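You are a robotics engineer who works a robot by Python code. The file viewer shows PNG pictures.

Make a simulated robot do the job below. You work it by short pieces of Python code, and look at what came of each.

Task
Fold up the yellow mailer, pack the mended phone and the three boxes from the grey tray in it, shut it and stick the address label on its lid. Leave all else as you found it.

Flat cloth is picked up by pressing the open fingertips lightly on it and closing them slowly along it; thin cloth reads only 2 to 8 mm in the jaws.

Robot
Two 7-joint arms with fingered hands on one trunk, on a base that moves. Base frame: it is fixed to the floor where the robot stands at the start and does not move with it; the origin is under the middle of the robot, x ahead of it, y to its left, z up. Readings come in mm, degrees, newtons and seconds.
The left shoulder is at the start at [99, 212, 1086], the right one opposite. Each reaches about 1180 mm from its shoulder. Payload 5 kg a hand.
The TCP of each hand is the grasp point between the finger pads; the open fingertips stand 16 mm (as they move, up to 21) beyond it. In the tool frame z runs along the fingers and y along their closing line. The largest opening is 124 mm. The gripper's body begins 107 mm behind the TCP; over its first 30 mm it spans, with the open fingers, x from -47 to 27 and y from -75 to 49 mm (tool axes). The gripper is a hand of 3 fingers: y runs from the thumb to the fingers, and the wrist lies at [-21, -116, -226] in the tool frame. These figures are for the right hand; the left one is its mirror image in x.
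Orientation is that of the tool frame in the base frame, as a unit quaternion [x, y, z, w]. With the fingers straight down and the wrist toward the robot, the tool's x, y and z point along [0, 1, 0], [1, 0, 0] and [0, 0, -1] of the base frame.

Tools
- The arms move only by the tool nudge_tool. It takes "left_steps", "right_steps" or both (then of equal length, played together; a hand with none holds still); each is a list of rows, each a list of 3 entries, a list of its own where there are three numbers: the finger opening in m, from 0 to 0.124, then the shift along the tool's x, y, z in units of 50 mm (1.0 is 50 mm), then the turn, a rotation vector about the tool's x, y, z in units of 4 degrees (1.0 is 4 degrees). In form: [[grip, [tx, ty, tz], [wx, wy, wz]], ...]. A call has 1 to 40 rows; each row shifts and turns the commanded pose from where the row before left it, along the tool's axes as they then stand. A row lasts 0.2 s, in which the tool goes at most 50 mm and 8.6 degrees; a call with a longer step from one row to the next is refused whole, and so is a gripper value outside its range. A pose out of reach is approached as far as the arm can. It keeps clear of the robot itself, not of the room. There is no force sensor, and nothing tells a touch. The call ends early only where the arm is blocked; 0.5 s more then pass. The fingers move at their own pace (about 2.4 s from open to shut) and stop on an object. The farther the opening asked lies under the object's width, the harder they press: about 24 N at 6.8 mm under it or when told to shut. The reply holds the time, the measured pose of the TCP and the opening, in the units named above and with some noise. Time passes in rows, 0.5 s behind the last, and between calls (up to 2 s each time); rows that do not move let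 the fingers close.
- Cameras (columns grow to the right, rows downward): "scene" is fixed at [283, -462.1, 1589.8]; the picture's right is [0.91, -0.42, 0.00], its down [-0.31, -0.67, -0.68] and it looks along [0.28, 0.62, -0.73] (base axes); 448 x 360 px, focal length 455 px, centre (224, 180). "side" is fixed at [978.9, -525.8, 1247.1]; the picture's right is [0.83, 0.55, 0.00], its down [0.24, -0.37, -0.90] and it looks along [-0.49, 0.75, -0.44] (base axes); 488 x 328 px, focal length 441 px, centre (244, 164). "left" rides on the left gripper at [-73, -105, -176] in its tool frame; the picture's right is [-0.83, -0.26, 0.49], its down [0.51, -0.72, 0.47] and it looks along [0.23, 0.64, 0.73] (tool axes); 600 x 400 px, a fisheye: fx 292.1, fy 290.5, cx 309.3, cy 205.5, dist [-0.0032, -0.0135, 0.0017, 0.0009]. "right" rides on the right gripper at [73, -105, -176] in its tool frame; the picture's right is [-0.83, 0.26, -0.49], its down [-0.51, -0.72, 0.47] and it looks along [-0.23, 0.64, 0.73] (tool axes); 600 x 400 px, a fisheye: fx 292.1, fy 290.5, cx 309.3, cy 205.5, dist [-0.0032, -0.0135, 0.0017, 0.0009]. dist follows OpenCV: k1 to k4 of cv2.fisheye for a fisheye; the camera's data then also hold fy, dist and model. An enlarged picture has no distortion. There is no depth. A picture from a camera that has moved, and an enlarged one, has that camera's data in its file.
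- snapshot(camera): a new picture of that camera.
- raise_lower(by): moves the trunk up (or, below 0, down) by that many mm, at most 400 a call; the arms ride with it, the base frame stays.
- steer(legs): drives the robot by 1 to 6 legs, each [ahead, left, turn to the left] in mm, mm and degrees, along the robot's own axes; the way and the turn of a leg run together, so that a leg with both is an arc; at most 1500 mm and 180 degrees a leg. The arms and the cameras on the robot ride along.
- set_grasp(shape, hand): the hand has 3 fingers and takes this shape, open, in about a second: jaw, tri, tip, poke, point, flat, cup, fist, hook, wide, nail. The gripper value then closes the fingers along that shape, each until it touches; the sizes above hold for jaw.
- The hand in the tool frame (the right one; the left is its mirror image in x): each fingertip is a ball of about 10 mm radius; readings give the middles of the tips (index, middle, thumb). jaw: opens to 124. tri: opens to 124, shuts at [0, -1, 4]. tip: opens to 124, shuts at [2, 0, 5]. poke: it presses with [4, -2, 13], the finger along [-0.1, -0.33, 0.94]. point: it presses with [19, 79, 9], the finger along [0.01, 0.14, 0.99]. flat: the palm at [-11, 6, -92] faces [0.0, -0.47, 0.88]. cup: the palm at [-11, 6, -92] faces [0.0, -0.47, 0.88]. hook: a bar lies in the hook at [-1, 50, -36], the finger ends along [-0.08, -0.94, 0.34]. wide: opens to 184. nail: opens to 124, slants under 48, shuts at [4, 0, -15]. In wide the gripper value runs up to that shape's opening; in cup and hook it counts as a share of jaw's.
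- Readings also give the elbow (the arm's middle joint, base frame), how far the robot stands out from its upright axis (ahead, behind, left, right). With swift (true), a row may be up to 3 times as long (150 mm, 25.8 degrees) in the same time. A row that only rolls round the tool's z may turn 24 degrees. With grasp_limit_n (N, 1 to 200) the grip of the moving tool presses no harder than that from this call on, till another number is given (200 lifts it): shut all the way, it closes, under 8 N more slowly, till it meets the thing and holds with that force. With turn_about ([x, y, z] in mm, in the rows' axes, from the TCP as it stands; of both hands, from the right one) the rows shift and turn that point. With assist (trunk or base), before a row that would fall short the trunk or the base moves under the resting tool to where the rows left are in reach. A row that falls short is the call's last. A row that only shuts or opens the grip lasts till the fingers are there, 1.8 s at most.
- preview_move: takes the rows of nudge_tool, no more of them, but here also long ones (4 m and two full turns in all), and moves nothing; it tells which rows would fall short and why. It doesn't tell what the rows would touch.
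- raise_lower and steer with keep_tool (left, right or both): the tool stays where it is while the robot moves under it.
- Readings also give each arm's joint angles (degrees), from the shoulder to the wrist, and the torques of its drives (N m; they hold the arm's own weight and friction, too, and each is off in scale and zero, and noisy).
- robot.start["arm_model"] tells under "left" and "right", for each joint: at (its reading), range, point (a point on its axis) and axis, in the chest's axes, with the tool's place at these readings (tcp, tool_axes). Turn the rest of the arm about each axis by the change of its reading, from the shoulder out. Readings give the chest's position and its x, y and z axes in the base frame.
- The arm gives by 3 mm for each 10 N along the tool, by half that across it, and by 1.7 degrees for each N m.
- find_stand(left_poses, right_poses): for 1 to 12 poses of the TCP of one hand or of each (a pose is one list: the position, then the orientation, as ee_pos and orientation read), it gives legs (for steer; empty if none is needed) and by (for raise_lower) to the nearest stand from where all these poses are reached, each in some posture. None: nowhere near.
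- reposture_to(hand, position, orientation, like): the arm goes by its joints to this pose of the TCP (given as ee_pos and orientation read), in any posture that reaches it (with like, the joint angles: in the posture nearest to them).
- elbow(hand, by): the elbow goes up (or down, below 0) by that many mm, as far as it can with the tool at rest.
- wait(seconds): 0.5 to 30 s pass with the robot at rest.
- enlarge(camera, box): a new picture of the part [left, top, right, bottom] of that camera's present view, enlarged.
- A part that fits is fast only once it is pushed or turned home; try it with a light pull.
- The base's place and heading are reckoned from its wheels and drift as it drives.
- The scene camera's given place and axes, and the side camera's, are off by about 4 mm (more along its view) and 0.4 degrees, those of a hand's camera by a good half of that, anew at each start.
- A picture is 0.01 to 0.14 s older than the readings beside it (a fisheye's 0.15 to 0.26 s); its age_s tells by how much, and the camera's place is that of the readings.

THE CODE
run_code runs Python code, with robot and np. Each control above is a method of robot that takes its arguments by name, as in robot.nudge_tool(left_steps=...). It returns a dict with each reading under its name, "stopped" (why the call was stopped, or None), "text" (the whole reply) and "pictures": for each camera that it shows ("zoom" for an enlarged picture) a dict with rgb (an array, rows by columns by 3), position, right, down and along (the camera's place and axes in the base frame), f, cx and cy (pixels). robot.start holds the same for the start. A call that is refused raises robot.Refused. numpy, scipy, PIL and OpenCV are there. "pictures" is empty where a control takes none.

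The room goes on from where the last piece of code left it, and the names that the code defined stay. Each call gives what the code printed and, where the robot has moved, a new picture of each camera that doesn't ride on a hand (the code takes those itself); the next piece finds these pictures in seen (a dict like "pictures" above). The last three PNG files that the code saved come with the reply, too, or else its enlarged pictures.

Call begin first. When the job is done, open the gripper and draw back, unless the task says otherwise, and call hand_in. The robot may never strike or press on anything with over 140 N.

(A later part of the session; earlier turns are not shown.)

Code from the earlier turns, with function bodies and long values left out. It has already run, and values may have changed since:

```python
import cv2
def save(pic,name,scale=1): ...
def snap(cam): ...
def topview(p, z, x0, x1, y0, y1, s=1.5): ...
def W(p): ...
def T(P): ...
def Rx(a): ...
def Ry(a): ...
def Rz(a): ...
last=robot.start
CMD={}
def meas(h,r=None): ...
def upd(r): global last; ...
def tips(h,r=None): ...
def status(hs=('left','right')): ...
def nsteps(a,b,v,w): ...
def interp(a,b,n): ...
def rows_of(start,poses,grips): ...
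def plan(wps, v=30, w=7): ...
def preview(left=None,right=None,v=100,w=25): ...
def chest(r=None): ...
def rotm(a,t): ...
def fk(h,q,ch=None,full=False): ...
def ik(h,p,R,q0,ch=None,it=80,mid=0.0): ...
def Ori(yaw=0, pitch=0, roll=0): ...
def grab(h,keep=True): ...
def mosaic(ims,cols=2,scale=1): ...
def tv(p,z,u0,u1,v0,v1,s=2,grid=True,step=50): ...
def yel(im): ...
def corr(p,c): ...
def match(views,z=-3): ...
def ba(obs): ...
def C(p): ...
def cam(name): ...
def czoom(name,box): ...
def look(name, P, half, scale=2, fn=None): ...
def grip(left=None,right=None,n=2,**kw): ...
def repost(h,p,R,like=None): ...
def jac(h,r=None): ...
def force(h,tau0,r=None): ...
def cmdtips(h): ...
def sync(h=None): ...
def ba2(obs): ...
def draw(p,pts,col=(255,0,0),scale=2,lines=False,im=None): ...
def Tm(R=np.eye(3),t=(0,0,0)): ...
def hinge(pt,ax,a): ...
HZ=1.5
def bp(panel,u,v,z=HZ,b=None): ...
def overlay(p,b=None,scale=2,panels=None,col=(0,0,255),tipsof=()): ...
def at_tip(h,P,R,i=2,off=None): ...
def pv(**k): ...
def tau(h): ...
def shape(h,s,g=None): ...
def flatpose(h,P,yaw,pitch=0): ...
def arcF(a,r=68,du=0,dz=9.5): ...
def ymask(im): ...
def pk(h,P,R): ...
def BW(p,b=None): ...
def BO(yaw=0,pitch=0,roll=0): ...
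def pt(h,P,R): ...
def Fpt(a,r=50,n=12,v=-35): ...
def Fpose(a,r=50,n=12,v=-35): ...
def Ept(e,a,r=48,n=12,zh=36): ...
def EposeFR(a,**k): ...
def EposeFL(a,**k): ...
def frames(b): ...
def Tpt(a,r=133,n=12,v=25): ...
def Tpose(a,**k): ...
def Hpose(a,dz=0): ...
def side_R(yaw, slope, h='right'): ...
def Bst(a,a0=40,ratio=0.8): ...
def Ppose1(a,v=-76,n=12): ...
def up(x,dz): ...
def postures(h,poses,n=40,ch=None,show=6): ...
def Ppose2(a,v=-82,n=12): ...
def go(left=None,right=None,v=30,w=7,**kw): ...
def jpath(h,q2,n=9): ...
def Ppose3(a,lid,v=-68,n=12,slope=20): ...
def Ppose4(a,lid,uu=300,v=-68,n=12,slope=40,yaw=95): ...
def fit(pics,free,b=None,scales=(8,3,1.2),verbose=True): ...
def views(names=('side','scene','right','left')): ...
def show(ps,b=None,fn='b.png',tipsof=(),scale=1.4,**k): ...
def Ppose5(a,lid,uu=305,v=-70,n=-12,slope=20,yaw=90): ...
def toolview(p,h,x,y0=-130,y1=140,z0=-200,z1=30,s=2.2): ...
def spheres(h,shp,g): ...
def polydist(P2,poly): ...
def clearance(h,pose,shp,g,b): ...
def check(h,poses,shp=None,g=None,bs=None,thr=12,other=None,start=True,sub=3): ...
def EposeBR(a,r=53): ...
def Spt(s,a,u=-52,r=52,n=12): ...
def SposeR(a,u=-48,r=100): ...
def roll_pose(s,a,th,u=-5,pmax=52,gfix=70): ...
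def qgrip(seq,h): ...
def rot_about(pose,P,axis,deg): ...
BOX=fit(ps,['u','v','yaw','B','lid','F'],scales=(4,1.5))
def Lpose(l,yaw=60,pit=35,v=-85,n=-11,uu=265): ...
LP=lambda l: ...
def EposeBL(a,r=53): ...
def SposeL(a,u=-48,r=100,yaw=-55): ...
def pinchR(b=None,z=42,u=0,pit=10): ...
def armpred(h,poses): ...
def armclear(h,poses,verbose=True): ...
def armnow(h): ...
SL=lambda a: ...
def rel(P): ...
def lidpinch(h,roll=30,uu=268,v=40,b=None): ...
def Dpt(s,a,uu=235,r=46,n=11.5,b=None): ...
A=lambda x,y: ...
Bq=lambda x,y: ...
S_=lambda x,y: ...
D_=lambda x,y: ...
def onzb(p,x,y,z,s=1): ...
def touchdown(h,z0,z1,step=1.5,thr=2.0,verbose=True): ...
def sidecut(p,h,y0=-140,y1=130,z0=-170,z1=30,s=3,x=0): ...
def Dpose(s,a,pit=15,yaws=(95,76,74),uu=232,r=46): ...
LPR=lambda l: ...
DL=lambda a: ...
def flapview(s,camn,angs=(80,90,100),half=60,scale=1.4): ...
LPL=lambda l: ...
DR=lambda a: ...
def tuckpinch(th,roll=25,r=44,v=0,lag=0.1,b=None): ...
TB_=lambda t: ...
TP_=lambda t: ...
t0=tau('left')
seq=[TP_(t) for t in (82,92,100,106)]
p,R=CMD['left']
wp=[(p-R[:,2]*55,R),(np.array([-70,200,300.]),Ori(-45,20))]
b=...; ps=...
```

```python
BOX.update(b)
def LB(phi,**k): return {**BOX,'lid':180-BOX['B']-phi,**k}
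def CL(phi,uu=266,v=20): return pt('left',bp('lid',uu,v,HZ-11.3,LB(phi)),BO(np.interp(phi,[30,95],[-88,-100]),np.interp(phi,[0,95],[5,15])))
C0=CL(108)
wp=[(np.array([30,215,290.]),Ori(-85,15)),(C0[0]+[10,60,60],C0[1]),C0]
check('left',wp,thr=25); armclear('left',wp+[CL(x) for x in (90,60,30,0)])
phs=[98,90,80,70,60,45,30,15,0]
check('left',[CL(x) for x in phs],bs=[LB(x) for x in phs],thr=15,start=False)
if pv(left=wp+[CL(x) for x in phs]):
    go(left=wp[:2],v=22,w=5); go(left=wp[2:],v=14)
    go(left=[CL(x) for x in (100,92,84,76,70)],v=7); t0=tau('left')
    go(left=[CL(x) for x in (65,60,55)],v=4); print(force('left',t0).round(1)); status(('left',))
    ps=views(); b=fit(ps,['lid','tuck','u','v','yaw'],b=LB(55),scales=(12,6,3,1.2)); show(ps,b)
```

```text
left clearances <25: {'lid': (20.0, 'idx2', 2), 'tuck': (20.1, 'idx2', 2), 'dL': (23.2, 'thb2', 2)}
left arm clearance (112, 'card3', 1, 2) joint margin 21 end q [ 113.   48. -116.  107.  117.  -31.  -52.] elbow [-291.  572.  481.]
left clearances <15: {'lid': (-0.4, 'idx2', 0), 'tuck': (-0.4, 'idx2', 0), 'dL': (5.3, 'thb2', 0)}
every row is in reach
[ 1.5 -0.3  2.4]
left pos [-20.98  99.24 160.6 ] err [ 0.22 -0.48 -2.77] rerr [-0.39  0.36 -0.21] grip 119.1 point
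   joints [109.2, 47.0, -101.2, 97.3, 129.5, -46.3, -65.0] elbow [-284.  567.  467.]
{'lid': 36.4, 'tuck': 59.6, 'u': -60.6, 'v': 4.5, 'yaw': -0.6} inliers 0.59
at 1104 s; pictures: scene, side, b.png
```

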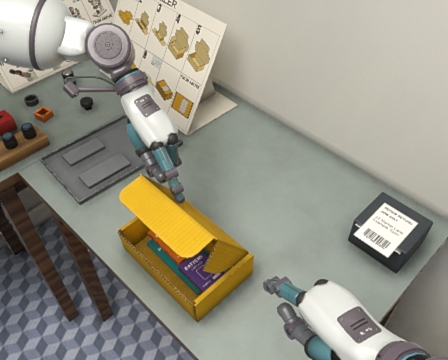

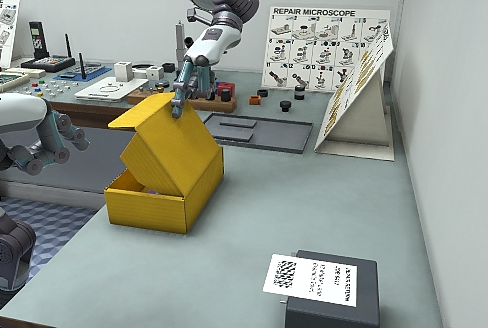

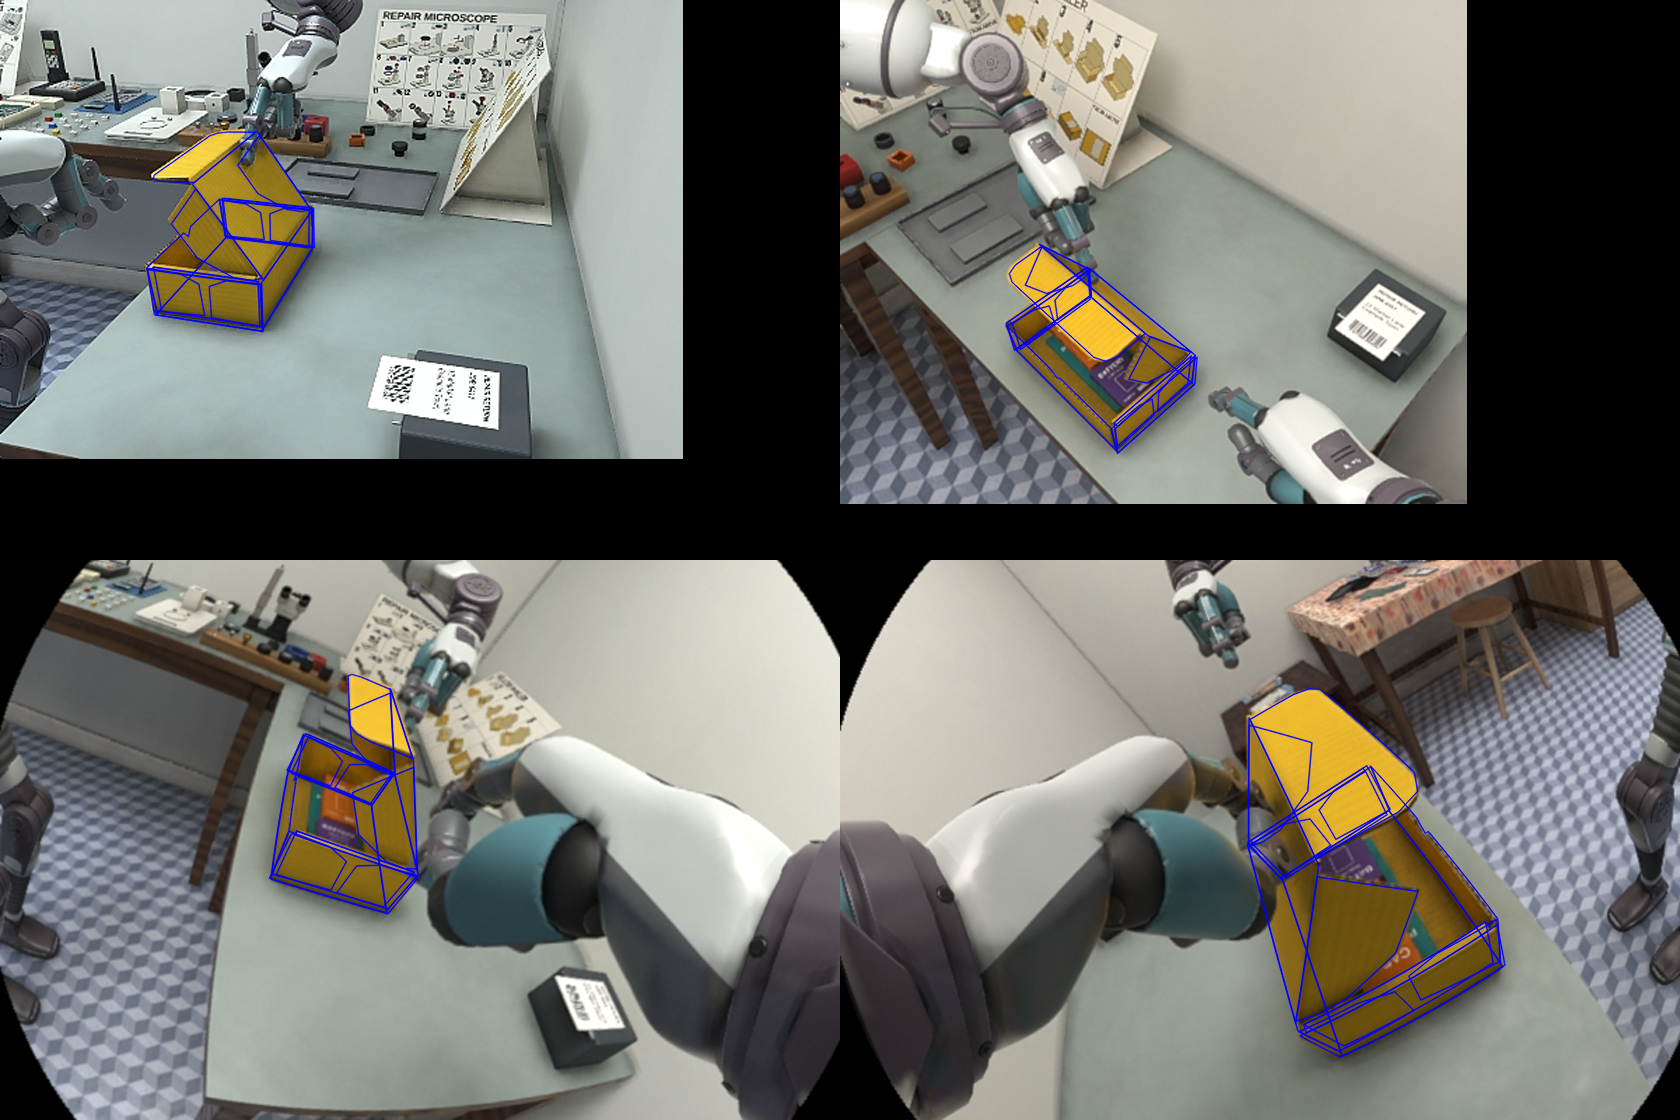

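```python
BOX.update(u=-60.5,v=5.0,yaw=-0.6,tuck=62)
t0=tau('left')
for x in (50,45,40,35,30):
    go(left=[CL(x)],v=4); f=force('left',t0); print(x,f.round(1))
    if np.linalg.norm(f)>8: break
ps=views(); b=fit(ps,['lid','B','F','tuck','u','v','yaw'],b=LB(x),scales=(8,3,1.2))
z1=look('left',BW((-10,100,75)),90); z2=look('side',BW((-10,-100,80)),95); z3=look('right',BW((-20,-60,80)),110)
save(mosaic([overlay(ps[1],b,scale=1.6),cv2.resize(z1['rgb'],None,fx=1.2,fy=1.2),cv2.resize(z2['rgb'],None,fx=1.6,fy=1.6),cv2.resize(z3['rgb'],None,fx=1.2,fy=1.2)]),'b.png')
```

```text
50 [-0.4  1.4  0.2]
45 [-1.5  1.1  2.7]
40 [-0.9  2.1  2.5]
35 [-1.4  1.9  3.9]
30 [-1.2  1.6  4.5]
{'lid': 58.1, 'B': 91.0, 'F': 88.6, 'tuck': 66.0, 'u': -60.4, 'v': 6.3, 'yaw': -1.0} inliers 0.66
at 1110 s; pictures: scene, side, b.png
```

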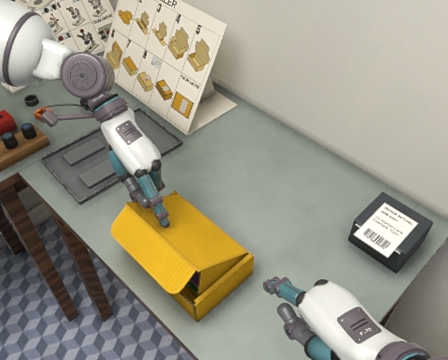

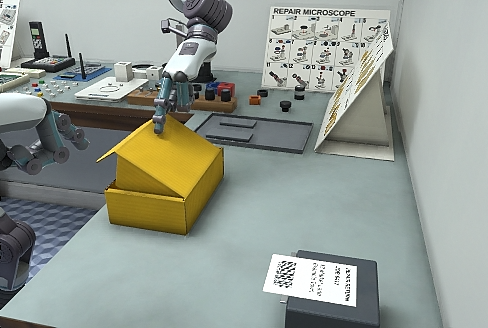

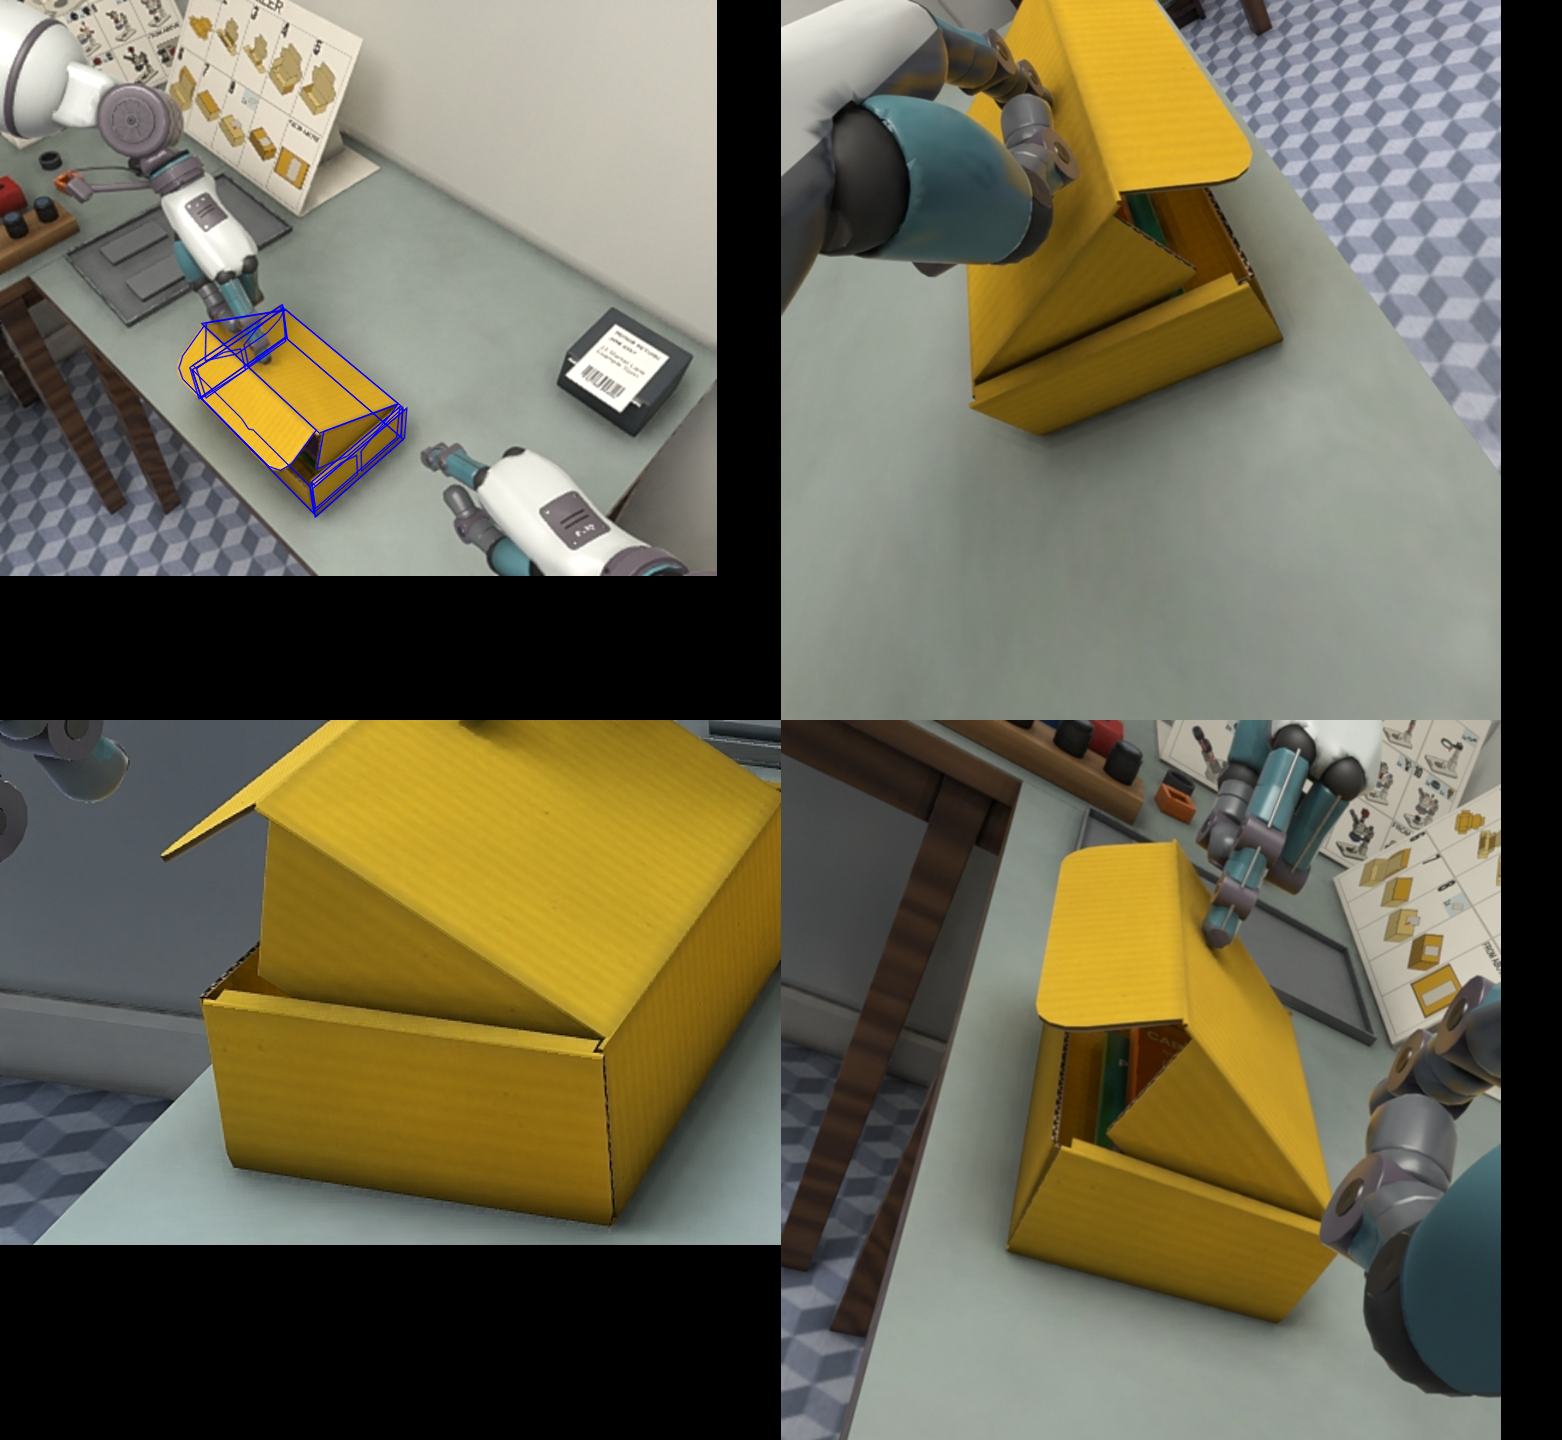

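```python
BOX.update(u=-60.4,v=5.6,yaw=-0.8,B=90,F=87,tuck=65); BOX['lid']=59.2
def TK(phi,th,r=50,yaw=45,pit=38,v=0): return pt('right',bp('tuck',288+r,v,HZ-11.3,LB(phi,tuck=th)),BO(yaw,pit))
T0=TK(30.8,48)
wp=[(T0[0]+[-25,-50,40],T0[1]),T0]
check('right',wp,thr=25)
plan_=[(30.8,65),(30.8,80),(30.8,92),(30.8,102),(25,103),(22,101)]
check('right',[TK(*x) for x in plan_],bs=[LB(x[0],tuck=x[1]) for x in plan_],thr=25,start=False)
armclear('right',wp+[TK(*x) for x in plan_])
if pv(right=wp+[TK(*x) for x in plan_]):
    go(right=wp[:1],v=20,w=4); go(right=wp[1:],v=12); t0=tau('right')
    go(right=[TK(30.8,t) for t in (58,66,74,82,90)],v=4); print(force('right',t0).round(1)); status()
    ps=views(); b=fit(ps,['lid','B','tuck','u','v','yaw'],b=LB(30.8,tuck=88),scales=(8,3,1.2)); show(ps,b,tipsof=('right',))
```

```text
right clearances <25: {'tuck': (14.5, 'idxtip', 1)}
right clearances <25: {'tuck': (-0.3, 'idxtip', 4), 'F': (2.6, 'idxtip', 5)}
right arm clearance (138, 'table', 1, 7) joint margin 5 end q [ 16.  47. -30. 126.  34. -16.   1.] elbow [-651. -520.  162.]
every row is in reach
[-3.2 -0.5 -0.4]
left pos [-68.83 100.71 129.9 ] err [-1.86 -1.2  -1.17] rerr [ 0.03  0.22 -0.3 ] grip 0.0 point
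   joints [111.7, 49.6, -108.5, 106.0, 121.1, -37.0, -54.8] elbow [-302.  585.  480.]
right pos [-180.28  -50.27   60.2 ] err [-4.34 -0.99 -0.22] rerr [-0.01 -0.52  0.58] grip 0.0 point
   joints [14.8, 48.2, -27.6, 129.5, 32.7, -17.8, 2.9] elbow [-655. -531.  169.]
{'lid': 59.2, 'B': 91.6, 'tuck': 84.2, 'u': -59.8, 'v': 6.6, 'yaw': -1.2} inliers 0.58
at 1118 s; pictures: scene, side, b.png
```

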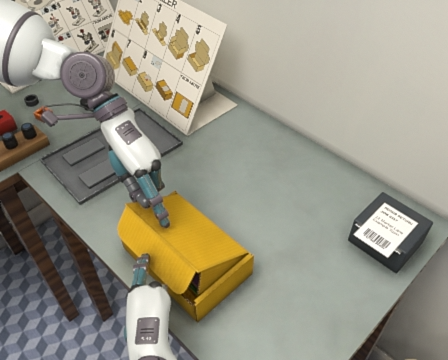

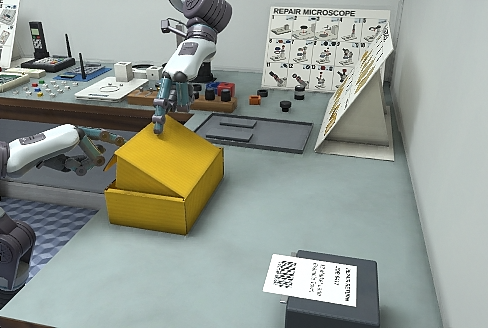

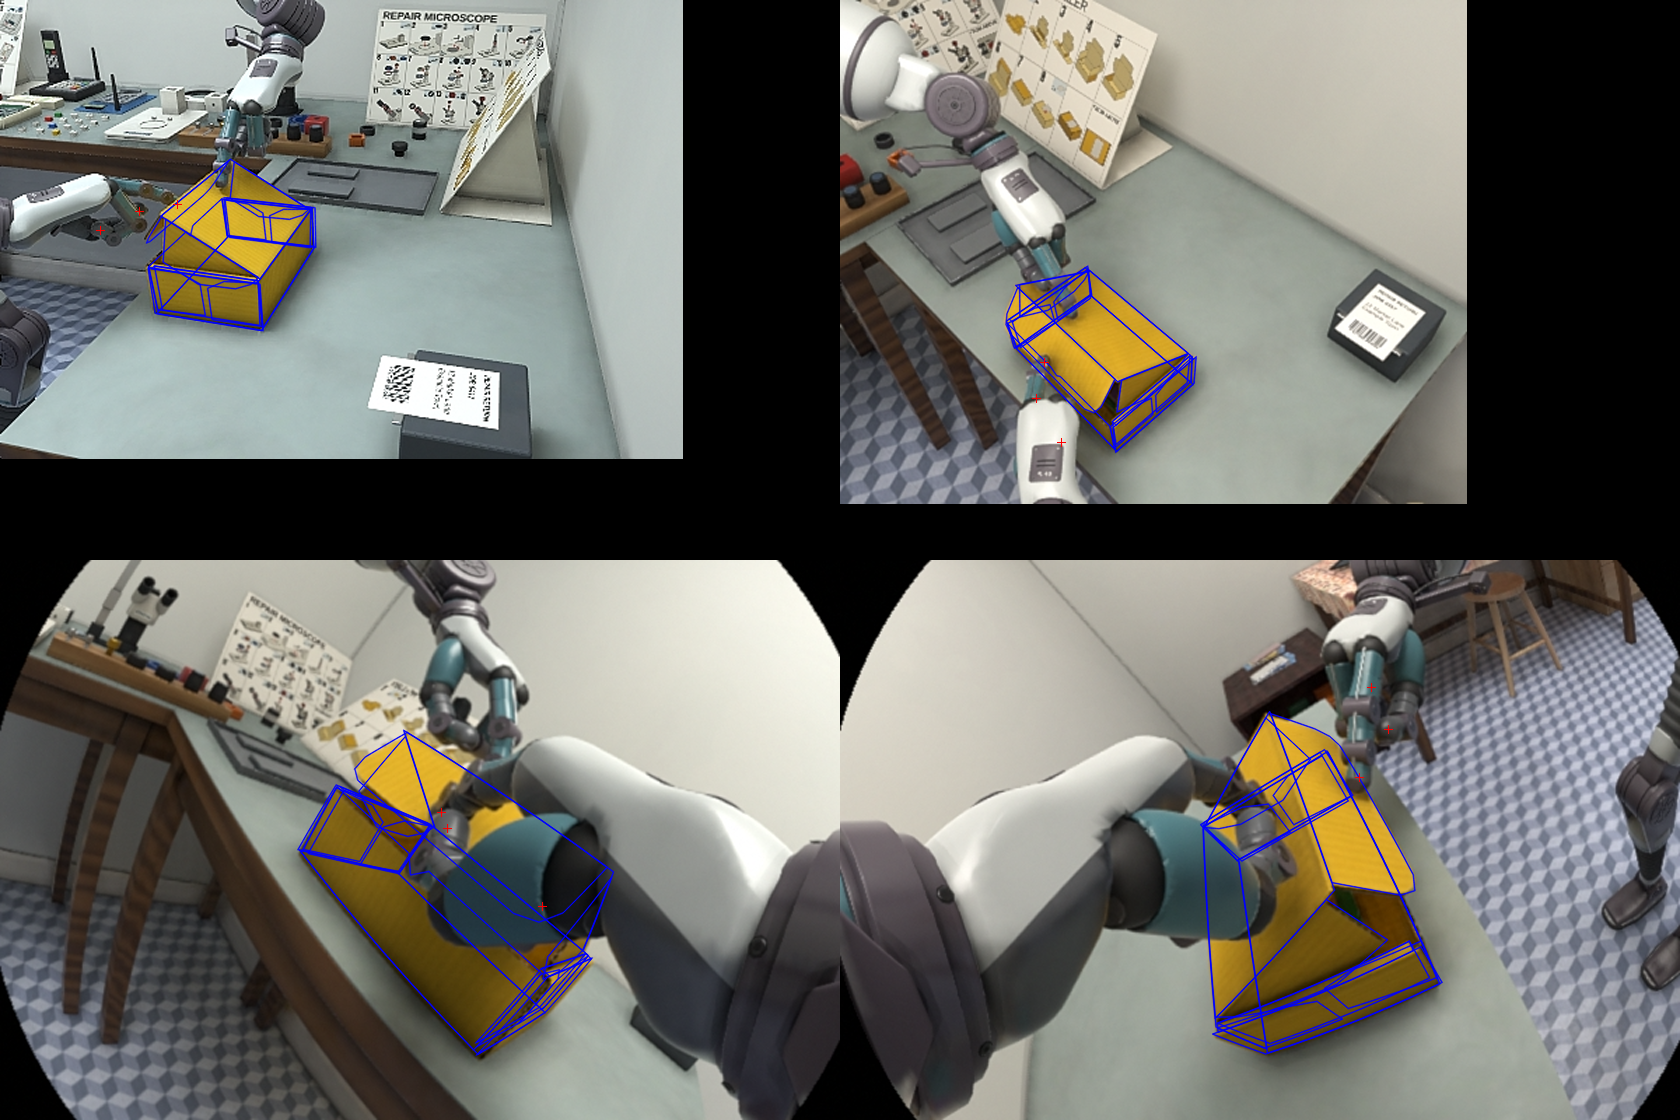

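```python
go(right=[TK(30.8,t) for t in (96,102,107)],v=3); print(force('right',t0).round(1),(meas('right')[0]-CMD['right'][0]).round(1))
def tuckviews():
    z1=look('left',BW((-72,60,80)),70); z2=look('side',BW((-60,-90,85)),55); z3=look('scene',BW((-68,-60,80)),70)
    save(mosaic([cv2.resize(z1['rgb'],None,fx=1.3,fy=1.3),cv2.resize(z2['rgb'],None,fx=1.7,fy=1.7),cv2.resize(z3['rgb'],None,fx=1.7,fy=1.7)]),'b.png')
ps=views(); b=fit(ps,['lid','B','tuck','u','v','yaw'],b=LB(30,tuck=101),scales=(8,3,1.2))
print('tip',rel(bp('tuck',353,0,HZ,b)),'wall',rel(bp('F',-143,50,HZ,b)))
tuckviews()
```

```text
[-5.4 -0.3 -1.4] [-4.7 -2.7 -0.5]
{'lid': 59.3, 'B': 92.0, 'tuck': 103.8, 'u': -59.3, 'v': 5.5, 'yaw': -1.4} inliers 0.59
tip [-70.8   0.7  77.5] wall [-76.   50.7  70.4]
at 1119 s; pictures: scene, side, b.png
```

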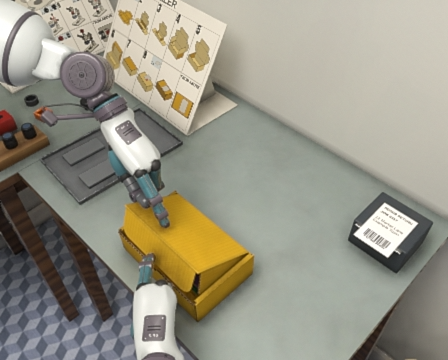

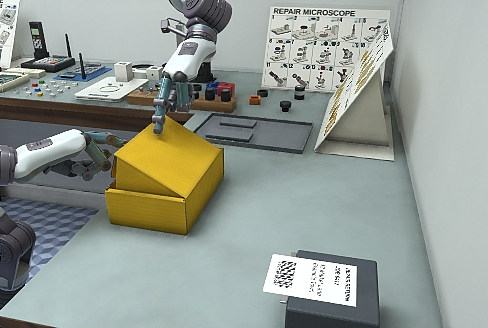

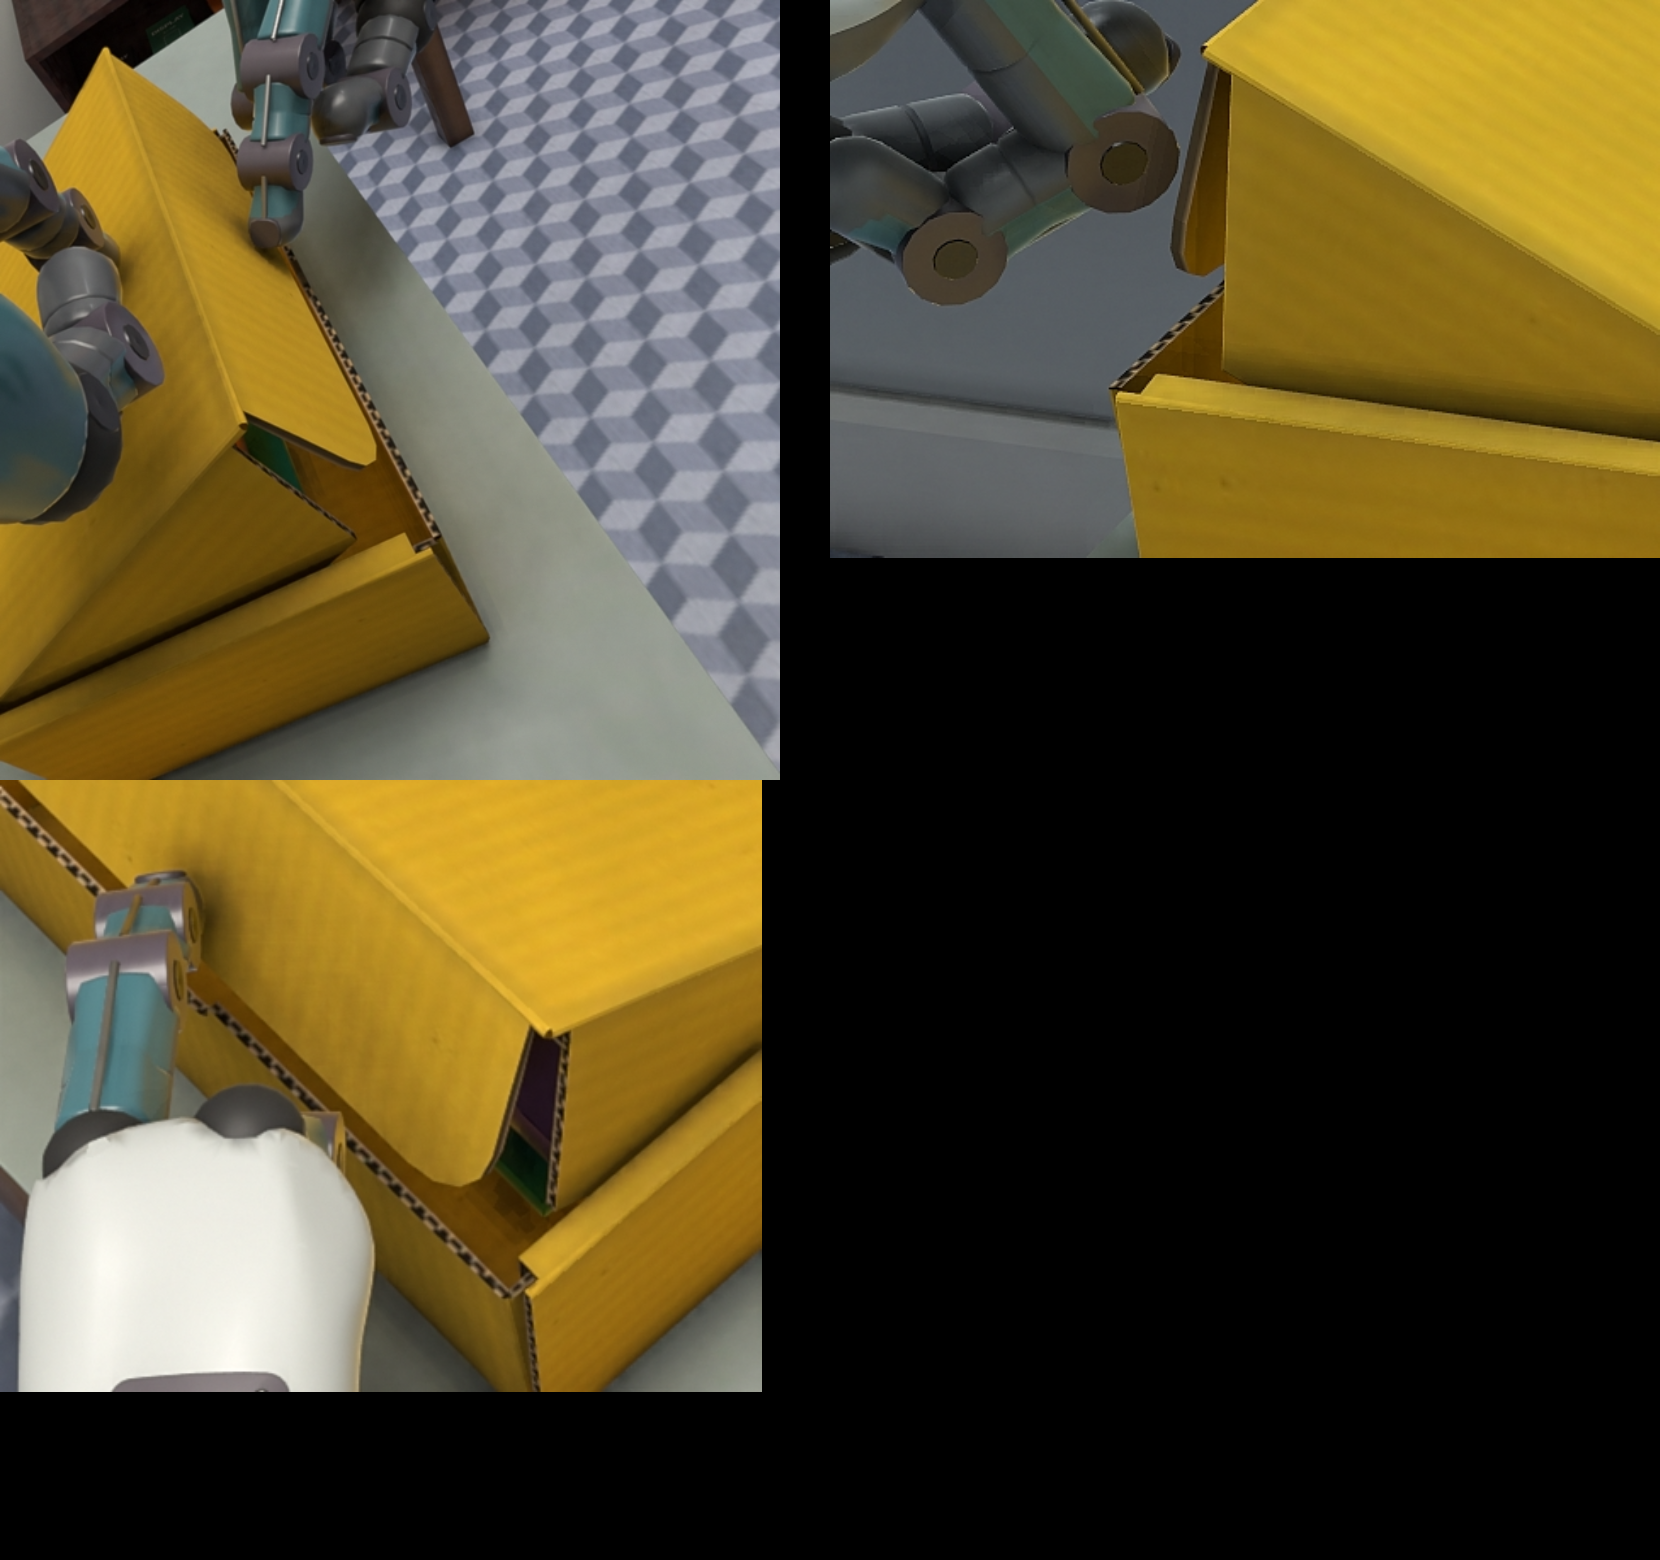

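```python
tl=tau('left'); tr=tau('right')
for x in (28.5,26.5,24.5):
    go(left=[CL(x)],right=[TK(x,107.5,r=49.5)],v=2.5); print(x,force('left',tl).round(1),force('right',tr).round(1))
tuckviews()
```

```text
28.5 [ 0.4 -0.   0.2] [-1.1 -1.9  1. ]
26.5 [ 0.7  0.1 -0.1] [ 1.9  0.4 -0.4]
24.5 [0.5 0.4 0.1] [ 0.8 -0.6 -0.2]
at 1122 s; pictures: scene, side, b.png
```

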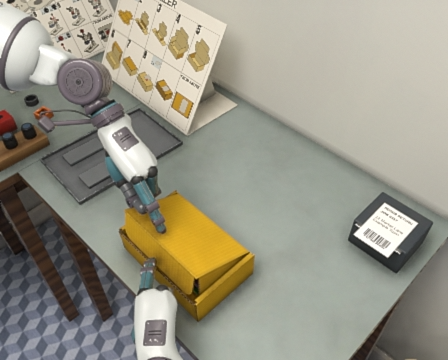

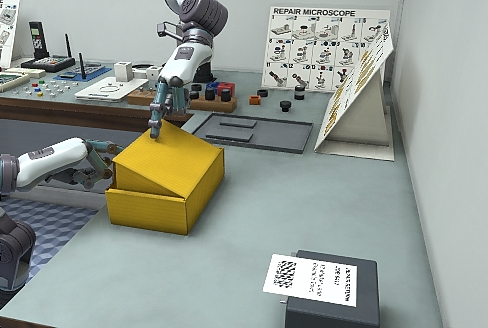

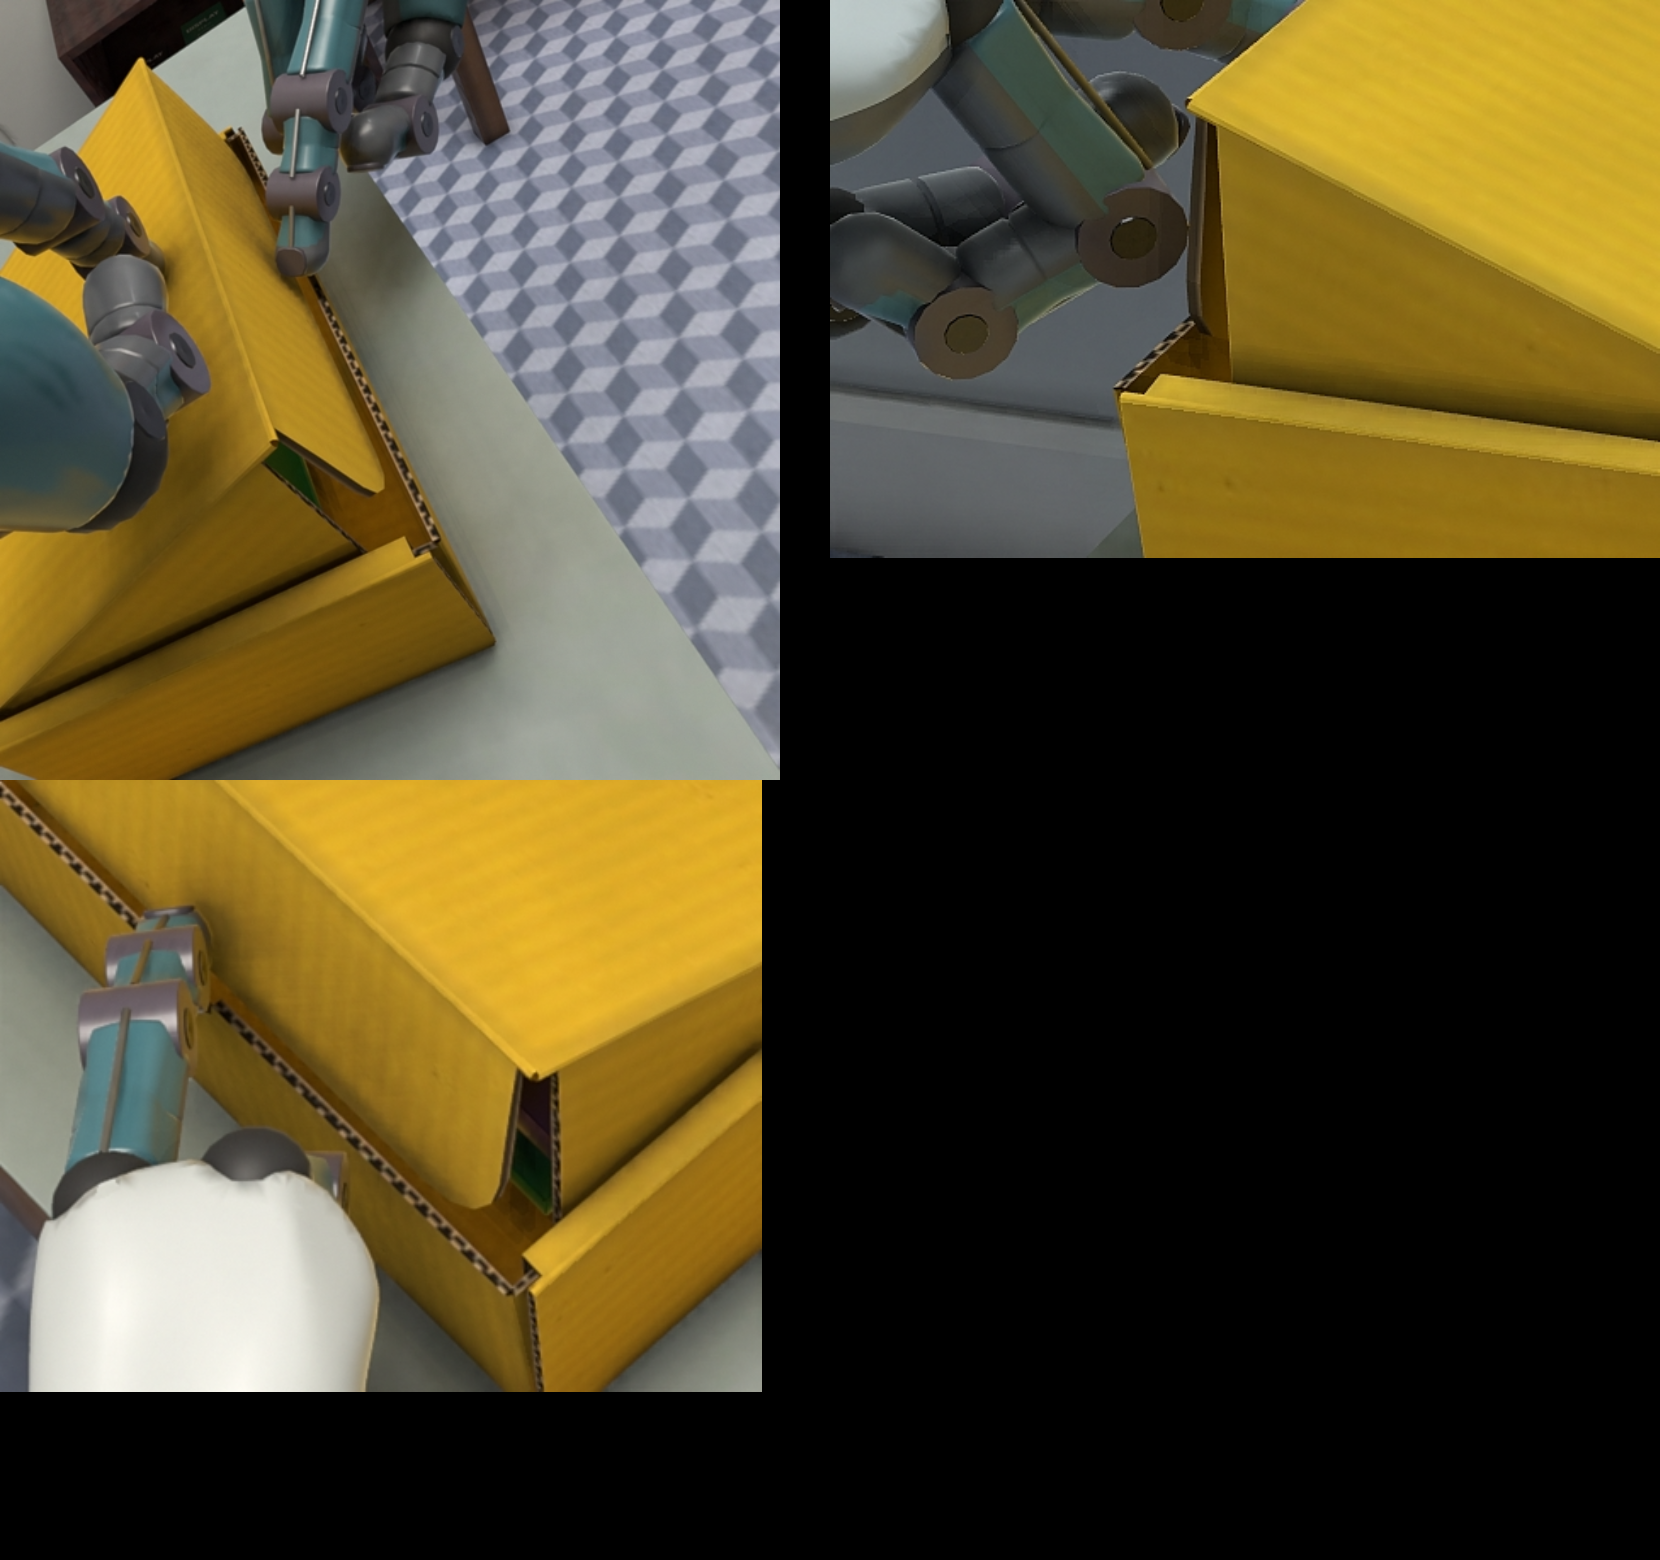

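```python
pr,Rr=CMD['right']; du=Rz(BOX['yaw'])@np.array([1.,0,0]); dv=Rz(BOX['yaw'])@np.array([0,1.,0])
go(left=[CL(22)],right=[(pr-du*2+[0,0,-1.5],Rr)],v=2)
go(left=[CL(20)],right=[(pr-du*12+[0,0,0],Rr)],v=3)
go(right=[(pr-du*25-dv*40+[0,0,5],Rr)],v=12)
tl=tau('left')
for x in (17,14,11,8):
    go(left=[CL(x)],v=3); f=force('left',tl); print(x,f.round(1),(meas('left')[0]-CMD['left'][0]).round(1))
    if f[2]>10: break
tuckviews()
```

```text
17 [0.2 0.7 1. ] [-2.  -1.2 -1.9]
14 [0.8 0.7 0.3] [-0.4  0.8 -3.1]
11 [0.3 0.7 0.3] [-1.2 -0.7 -2. ]
8 [ 0.6  0.1 -0.7] [-1.6  0.7 -3.1]
at 1131 s; pictures: scene, side, b.png
```

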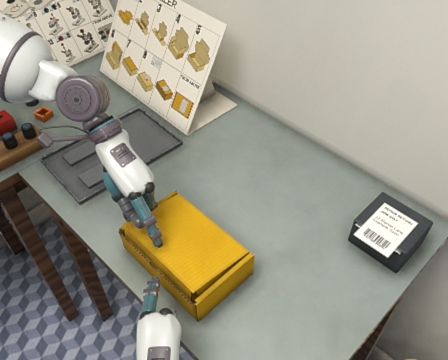

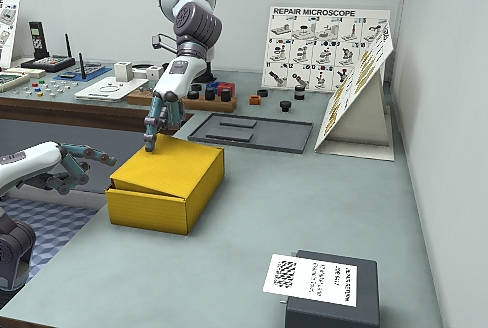

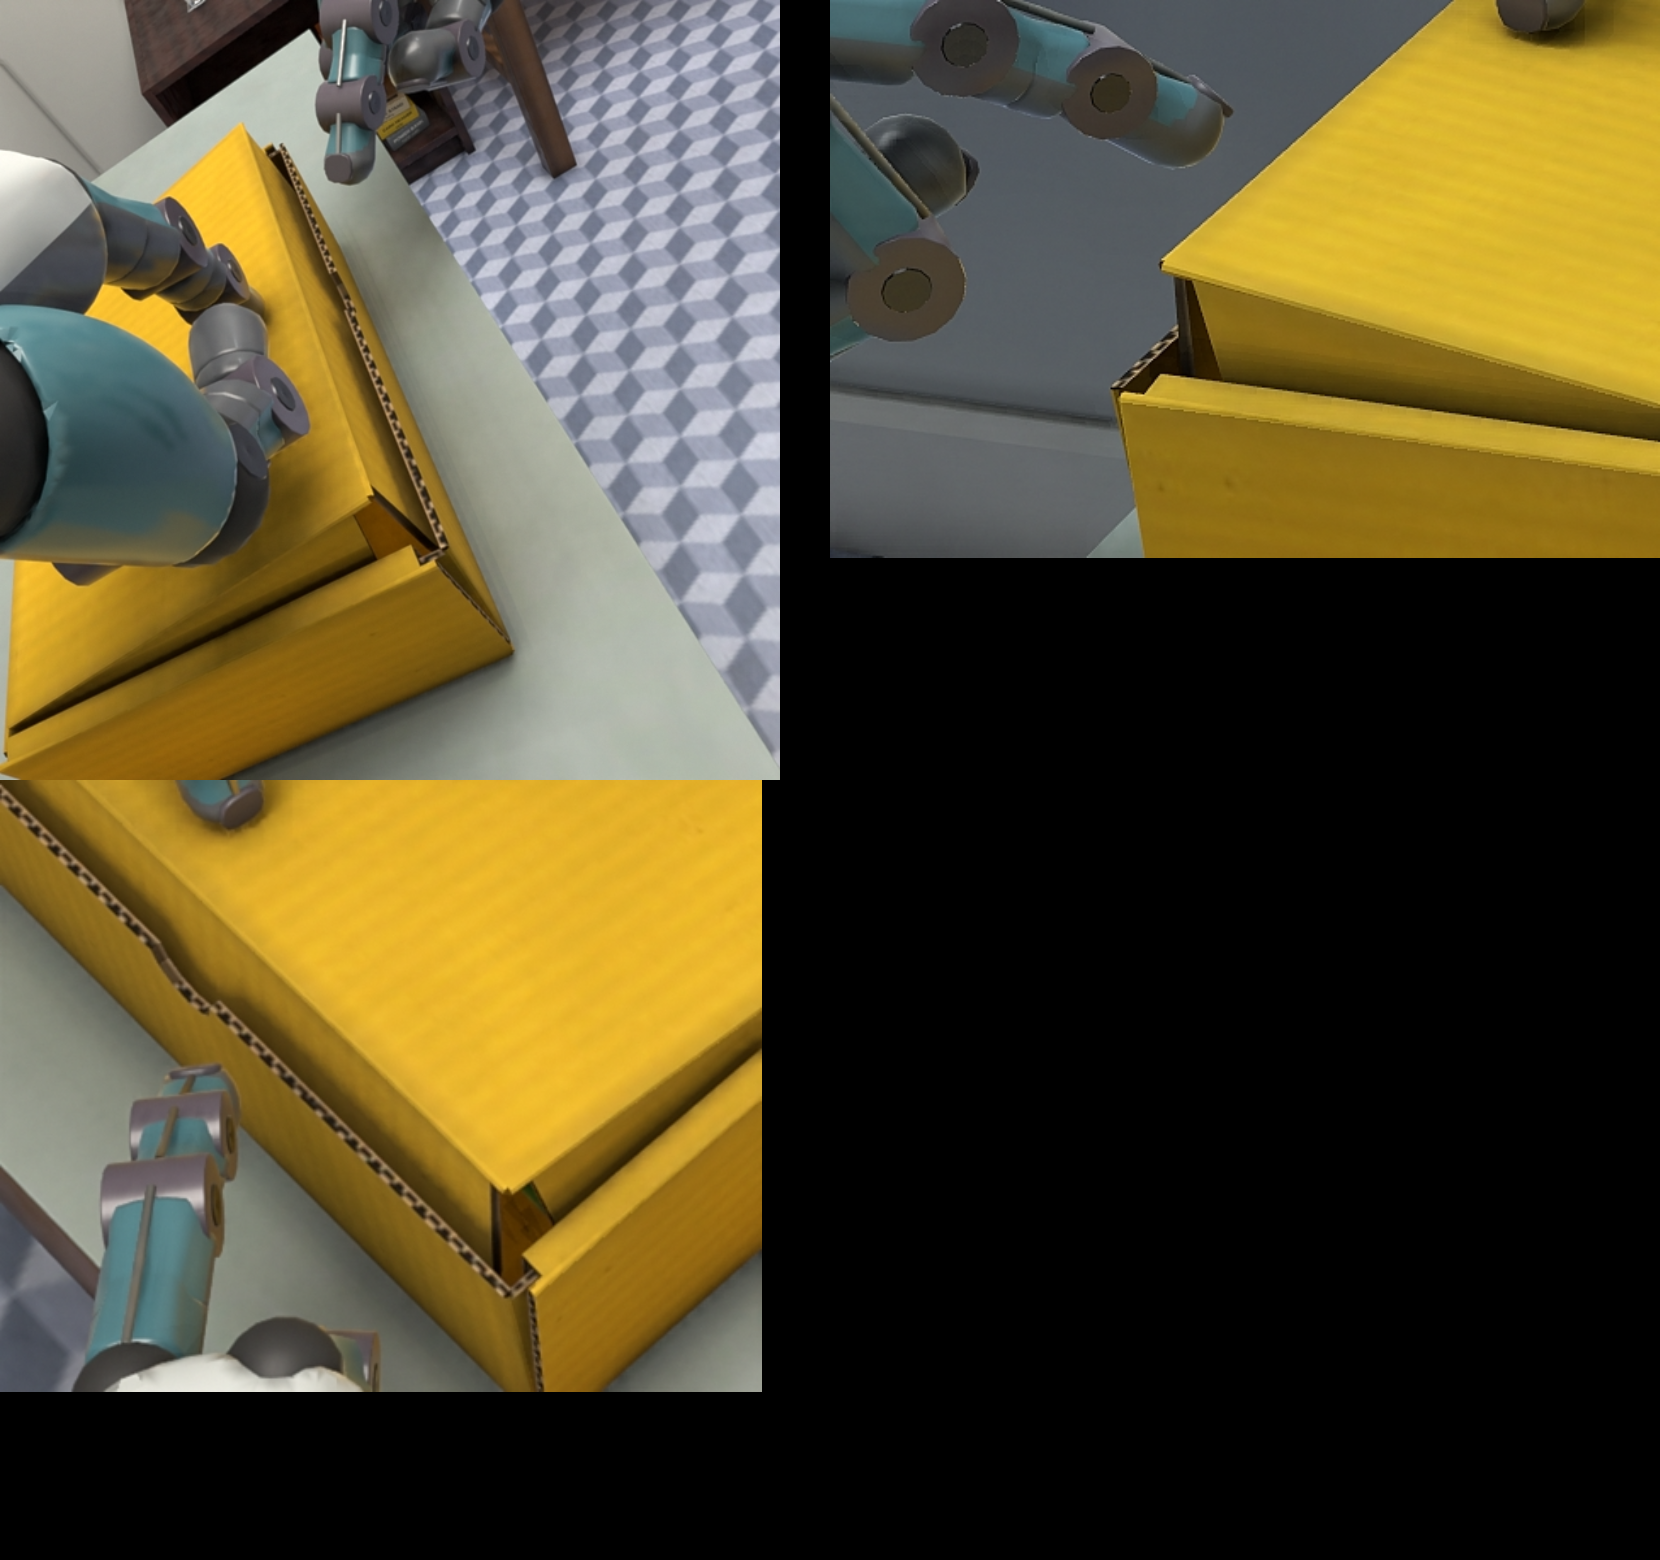

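```python
for x in (5,3,1.5,0,-1,-2,-3,-4):
    go(left=[CL(x)],v=2.5); f=force('left',tl); print(x,f.round(1),(meas('left')[0]-CMD['left'][0]).round(1),rel(tips('left')[0]))
    if f[2]>5: break
tuckviews()
```

```text
5 [ 0.3  0.1 -0.1] [-0.9  0.2 -1.4] [-46.7  19.9  91.4]
3 [0.3 0.4 0.5] [-0.6 -1.  -1.6] [-47.1  18.7  87.3]
1.5 [ 0.6 -0.1 -1.2] [-1.4 -0.8 -2.1] [-48.3  18.9  83. ]
0 [ 1. -1. -2.] [-1.2 -0.8 -1.4] [-48.4  18.9  80.7]
-1 [ 1.  -0.4 -1.3] [-1.1 -0.1 -3.1] [-49.2  17.8  76.6]
-2 [-0.5  1.   0.8] [-1.  -0.5 -0.7] [-50.1  20.6  76.9]
-3 [-0.2  1.   1.8] [-2.3  0.2 -0.1] [-50.7  20.7  76.1]
-4 [0.5 0.7 2. ] [-0.7 -0.6 -0.2] [-48.4  18.3  75.8]
at 1137 s; pictures: scene, side, b.png
```

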